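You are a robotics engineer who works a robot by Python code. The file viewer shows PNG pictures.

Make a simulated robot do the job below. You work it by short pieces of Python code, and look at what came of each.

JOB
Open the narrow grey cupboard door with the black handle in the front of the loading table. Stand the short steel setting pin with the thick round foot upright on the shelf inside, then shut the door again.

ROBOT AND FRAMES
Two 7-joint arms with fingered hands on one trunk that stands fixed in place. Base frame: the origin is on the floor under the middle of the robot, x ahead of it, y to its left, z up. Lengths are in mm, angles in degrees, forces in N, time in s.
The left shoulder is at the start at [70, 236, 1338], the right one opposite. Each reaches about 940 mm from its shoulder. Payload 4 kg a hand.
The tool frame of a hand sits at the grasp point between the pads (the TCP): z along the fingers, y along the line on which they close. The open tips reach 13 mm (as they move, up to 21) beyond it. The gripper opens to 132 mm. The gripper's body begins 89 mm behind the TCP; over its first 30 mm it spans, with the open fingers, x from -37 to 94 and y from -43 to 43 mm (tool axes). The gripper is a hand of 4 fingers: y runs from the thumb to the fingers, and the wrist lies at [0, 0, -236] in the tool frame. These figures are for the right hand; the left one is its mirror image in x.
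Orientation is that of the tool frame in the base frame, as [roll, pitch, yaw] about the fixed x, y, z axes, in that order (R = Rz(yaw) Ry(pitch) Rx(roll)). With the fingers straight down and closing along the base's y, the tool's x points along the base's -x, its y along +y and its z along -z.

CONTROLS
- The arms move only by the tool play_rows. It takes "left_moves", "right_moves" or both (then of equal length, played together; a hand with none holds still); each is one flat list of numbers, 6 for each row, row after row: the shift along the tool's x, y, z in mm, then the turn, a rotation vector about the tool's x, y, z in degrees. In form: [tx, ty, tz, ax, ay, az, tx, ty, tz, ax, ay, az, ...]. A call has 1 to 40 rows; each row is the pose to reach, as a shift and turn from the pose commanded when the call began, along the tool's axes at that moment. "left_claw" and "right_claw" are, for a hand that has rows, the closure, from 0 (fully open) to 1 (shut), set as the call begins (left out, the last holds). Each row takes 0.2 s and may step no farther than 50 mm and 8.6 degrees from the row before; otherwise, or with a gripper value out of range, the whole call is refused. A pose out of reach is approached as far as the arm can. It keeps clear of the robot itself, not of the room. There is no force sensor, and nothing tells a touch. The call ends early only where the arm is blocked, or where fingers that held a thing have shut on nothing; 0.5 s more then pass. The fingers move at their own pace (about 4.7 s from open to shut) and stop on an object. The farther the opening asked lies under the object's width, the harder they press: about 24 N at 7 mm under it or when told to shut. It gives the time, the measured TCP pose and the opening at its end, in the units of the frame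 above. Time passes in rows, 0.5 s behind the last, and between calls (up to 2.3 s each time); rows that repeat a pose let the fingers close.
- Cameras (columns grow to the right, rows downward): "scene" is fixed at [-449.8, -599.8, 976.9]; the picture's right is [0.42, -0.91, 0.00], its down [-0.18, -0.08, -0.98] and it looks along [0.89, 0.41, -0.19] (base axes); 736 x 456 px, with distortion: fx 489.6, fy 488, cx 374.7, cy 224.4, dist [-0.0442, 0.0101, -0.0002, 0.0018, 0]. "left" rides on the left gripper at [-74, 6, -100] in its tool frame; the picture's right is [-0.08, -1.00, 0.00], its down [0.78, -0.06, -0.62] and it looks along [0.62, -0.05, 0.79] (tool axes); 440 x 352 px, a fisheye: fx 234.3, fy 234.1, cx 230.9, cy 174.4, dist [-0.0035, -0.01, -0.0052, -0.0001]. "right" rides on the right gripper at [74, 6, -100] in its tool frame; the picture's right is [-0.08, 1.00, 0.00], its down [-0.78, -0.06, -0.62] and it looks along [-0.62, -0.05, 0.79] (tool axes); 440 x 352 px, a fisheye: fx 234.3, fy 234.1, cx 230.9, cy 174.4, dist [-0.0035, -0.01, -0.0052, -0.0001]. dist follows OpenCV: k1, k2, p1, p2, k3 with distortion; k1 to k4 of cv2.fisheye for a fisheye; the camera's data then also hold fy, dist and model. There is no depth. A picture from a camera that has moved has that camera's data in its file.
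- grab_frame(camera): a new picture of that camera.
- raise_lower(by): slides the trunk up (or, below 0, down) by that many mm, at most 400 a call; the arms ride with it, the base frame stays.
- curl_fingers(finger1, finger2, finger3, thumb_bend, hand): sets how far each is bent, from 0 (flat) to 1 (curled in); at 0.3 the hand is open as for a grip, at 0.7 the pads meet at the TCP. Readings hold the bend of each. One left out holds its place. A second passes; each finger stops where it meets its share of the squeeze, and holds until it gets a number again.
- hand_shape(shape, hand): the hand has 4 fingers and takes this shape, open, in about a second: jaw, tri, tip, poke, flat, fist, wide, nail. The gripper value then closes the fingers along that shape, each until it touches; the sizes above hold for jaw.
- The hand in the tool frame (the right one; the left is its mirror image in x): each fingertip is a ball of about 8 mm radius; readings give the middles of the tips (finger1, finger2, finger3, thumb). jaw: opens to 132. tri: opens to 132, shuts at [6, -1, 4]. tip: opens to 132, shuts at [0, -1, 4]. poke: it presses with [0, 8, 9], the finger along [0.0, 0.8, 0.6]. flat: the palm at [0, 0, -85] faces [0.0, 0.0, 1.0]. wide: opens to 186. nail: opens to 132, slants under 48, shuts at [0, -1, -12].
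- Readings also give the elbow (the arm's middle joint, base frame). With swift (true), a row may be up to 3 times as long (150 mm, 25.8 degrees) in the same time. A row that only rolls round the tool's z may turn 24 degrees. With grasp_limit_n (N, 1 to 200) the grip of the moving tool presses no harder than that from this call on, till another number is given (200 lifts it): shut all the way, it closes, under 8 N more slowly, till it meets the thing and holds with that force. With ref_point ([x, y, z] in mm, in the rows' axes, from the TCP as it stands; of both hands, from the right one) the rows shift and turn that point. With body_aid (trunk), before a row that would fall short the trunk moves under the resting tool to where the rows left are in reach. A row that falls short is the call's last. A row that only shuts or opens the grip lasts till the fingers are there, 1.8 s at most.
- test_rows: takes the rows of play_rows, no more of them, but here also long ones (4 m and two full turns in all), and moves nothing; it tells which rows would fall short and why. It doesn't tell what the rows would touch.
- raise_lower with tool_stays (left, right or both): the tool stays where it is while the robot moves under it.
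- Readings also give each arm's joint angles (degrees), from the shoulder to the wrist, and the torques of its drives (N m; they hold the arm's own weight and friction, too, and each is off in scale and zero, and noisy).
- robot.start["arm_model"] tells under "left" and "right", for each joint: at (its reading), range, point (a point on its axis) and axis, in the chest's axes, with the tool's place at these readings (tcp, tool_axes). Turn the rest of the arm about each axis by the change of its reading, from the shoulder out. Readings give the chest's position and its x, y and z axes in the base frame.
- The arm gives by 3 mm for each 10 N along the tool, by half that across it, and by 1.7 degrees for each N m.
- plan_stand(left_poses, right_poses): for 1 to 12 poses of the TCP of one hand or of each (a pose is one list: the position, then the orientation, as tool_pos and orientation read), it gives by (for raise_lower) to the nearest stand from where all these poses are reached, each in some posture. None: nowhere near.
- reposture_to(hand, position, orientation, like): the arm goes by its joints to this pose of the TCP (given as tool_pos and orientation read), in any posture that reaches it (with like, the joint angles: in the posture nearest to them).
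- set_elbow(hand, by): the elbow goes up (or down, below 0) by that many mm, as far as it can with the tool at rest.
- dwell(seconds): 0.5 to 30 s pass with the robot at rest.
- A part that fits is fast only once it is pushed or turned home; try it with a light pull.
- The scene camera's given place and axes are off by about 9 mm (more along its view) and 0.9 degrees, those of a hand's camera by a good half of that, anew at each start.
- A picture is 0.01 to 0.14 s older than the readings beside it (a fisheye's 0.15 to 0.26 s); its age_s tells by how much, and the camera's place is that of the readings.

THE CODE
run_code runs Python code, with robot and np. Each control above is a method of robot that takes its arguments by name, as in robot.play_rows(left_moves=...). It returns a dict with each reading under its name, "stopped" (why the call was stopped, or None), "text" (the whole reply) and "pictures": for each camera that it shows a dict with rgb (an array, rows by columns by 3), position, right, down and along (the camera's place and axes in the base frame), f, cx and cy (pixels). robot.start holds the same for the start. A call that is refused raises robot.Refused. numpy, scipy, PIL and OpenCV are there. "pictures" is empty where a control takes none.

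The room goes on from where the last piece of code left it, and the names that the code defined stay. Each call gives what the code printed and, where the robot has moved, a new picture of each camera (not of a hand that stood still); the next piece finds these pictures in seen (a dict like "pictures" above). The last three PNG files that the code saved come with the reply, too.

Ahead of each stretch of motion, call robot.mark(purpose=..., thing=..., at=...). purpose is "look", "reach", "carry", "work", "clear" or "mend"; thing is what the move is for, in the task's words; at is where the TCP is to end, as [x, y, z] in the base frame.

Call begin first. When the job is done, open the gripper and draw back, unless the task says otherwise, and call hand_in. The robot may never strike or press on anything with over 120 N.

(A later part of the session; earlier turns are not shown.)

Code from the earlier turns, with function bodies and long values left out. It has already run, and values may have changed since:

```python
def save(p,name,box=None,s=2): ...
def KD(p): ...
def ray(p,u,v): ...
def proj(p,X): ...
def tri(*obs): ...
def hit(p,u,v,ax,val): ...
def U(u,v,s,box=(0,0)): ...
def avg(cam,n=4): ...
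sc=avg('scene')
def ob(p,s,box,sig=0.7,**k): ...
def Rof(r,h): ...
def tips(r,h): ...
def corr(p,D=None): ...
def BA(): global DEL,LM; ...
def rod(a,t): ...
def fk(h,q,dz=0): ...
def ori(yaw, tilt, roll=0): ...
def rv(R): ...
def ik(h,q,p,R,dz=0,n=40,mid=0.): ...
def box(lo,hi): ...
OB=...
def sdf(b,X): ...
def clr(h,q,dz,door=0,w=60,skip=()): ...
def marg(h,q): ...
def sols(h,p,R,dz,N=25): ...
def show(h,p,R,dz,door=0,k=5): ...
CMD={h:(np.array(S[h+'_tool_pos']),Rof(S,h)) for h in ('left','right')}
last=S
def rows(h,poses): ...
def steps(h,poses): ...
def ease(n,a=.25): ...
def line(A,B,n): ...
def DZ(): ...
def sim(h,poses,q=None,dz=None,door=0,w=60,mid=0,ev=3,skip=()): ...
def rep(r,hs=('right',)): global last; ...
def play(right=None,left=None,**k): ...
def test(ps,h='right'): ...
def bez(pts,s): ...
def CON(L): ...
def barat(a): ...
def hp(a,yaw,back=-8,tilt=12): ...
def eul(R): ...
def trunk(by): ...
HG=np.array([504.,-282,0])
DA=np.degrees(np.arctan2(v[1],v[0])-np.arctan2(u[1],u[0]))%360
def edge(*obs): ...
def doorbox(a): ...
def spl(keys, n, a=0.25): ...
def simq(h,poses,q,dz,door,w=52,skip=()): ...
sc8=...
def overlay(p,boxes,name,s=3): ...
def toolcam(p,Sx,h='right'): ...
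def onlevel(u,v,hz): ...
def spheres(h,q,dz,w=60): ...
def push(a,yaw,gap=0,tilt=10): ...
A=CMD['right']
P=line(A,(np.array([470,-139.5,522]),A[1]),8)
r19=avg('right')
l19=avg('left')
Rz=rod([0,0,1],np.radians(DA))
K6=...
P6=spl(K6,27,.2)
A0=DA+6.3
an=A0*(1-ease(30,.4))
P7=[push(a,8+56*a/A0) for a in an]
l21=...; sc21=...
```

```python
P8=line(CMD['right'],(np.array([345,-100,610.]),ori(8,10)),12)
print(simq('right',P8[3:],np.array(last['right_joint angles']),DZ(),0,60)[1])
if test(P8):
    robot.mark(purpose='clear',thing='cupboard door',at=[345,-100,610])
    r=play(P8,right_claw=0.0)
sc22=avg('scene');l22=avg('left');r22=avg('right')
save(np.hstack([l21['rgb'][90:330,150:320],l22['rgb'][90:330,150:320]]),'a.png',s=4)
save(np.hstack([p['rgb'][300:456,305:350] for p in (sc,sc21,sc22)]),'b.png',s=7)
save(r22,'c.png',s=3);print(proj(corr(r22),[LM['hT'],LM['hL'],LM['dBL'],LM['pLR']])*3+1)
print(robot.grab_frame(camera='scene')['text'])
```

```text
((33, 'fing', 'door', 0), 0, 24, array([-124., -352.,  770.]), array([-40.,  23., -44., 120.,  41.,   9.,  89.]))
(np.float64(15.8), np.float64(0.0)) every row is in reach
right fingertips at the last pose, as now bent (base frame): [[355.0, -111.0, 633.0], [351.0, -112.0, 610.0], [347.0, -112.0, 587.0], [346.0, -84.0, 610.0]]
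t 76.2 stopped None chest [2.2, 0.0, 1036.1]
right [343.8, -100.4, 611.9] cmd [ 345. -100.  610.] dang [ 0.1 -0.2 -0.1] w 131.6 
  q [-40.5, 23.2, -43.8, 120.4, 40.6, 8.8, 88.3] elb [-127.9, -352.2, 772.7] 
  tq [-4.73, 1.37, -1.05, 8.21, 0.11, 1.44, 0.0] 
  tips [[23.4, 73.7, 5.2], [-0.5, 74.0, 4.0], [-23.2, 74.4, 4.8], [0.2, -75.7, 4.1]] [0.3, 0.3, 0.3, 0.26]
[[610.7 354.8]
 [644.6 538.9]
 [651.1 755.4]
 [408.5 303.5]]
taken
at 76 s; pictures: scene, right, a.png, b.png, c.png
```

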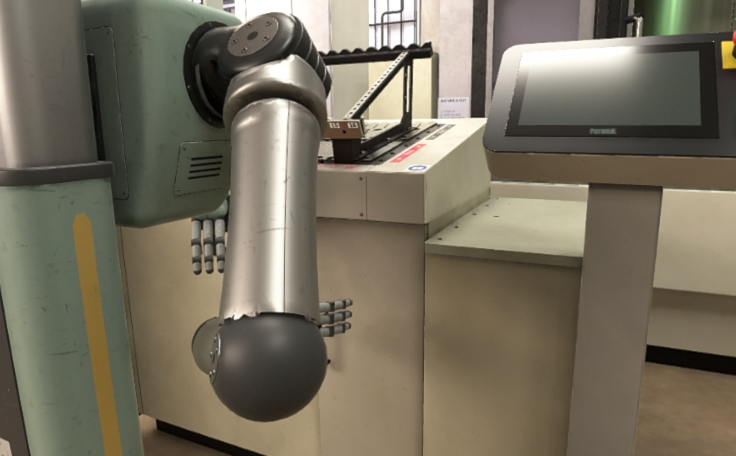

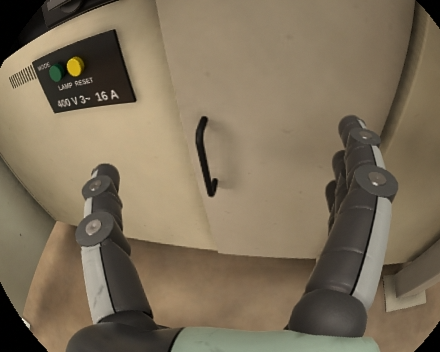

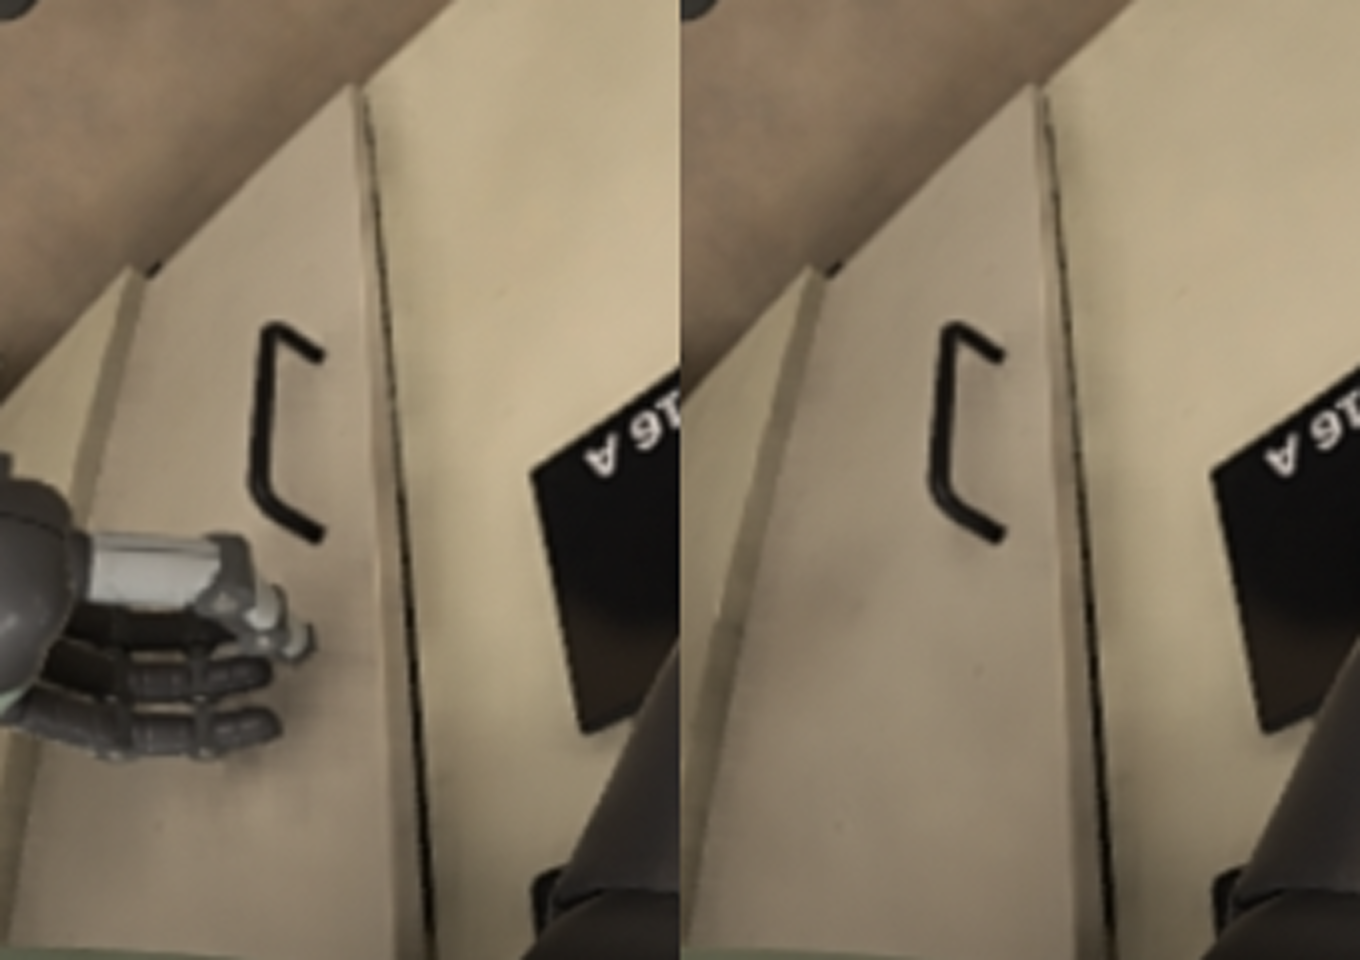

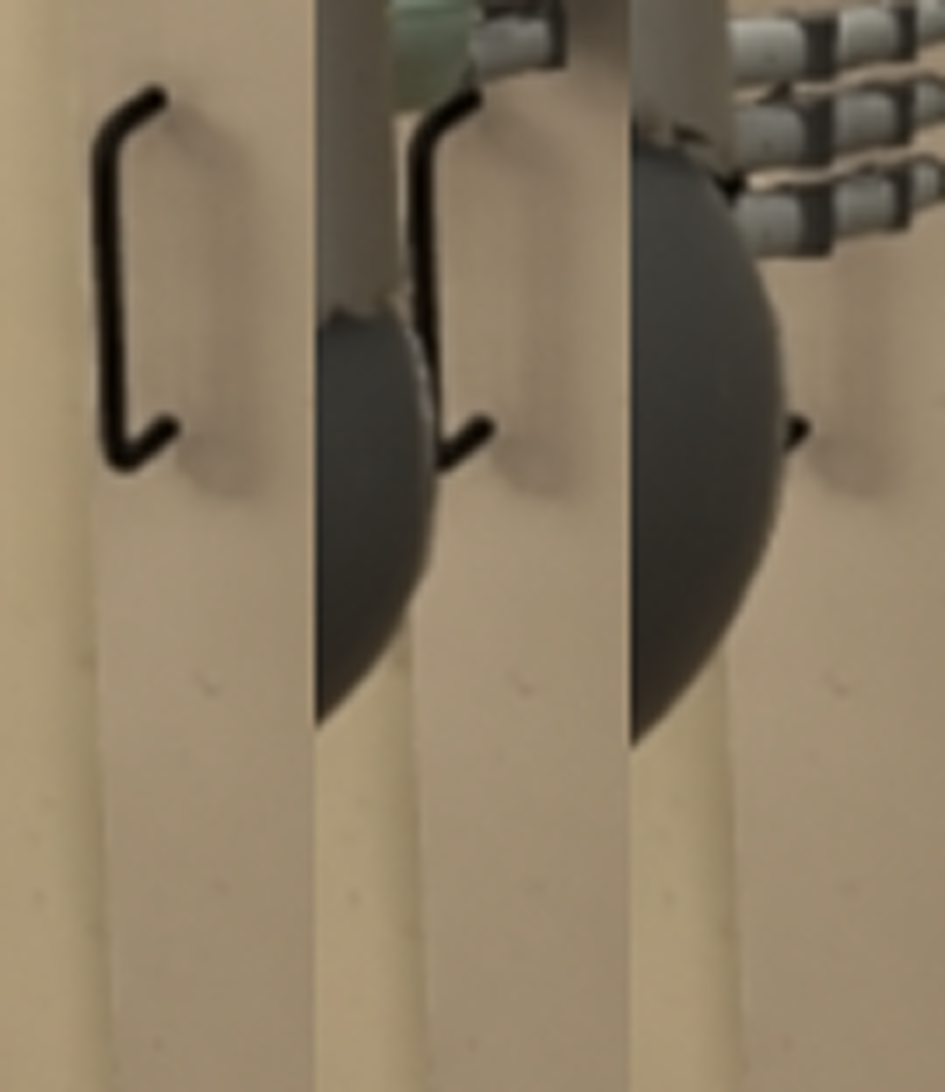

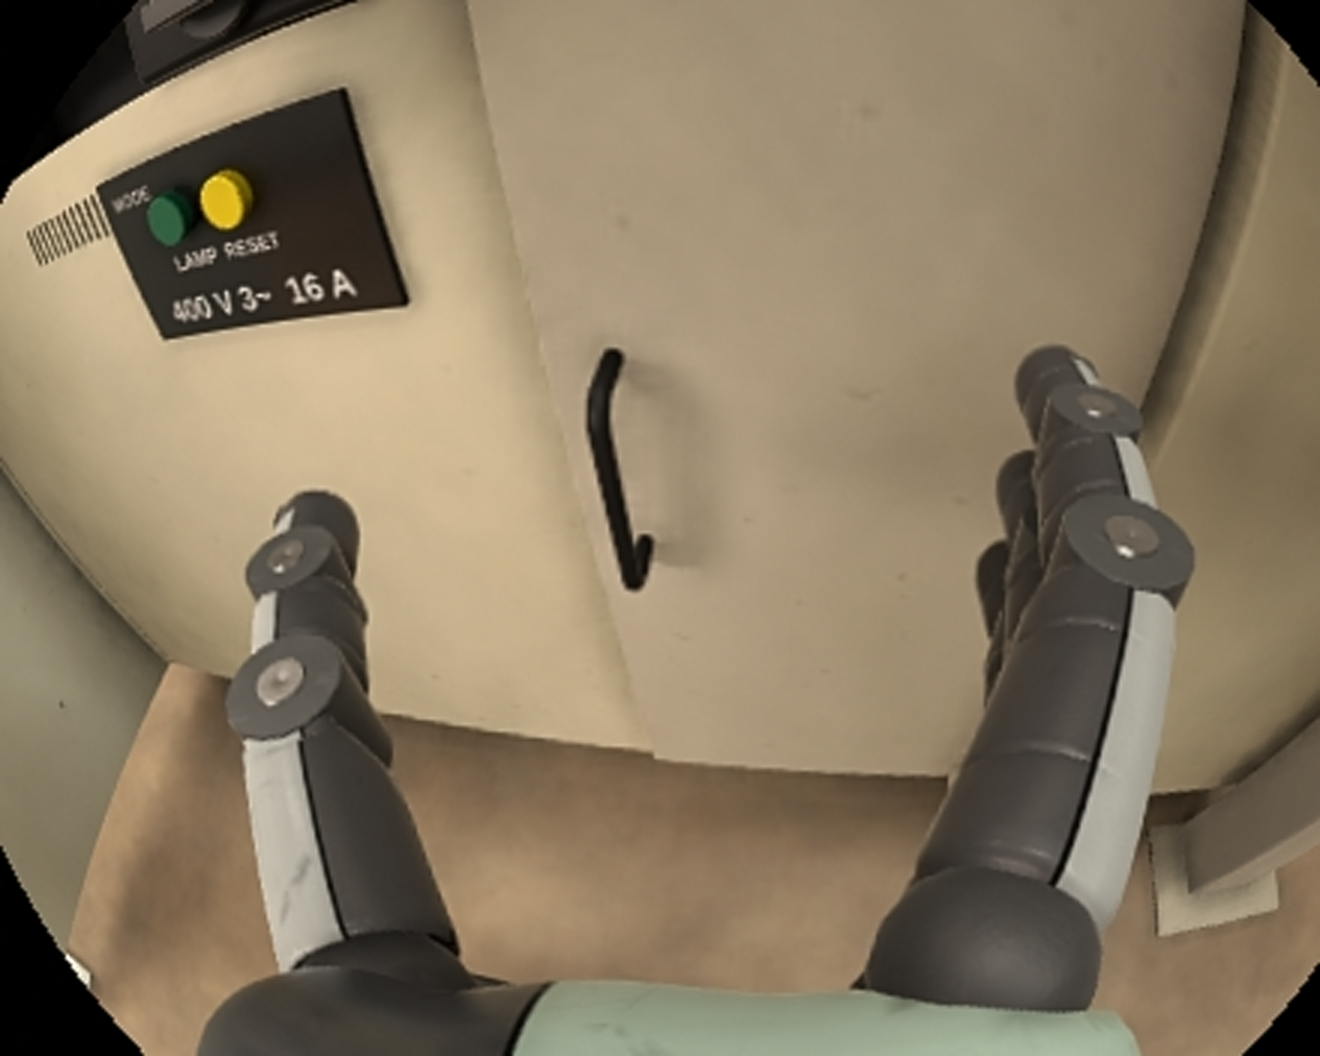

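Request:
hand_in()

```text
Handed in.
```

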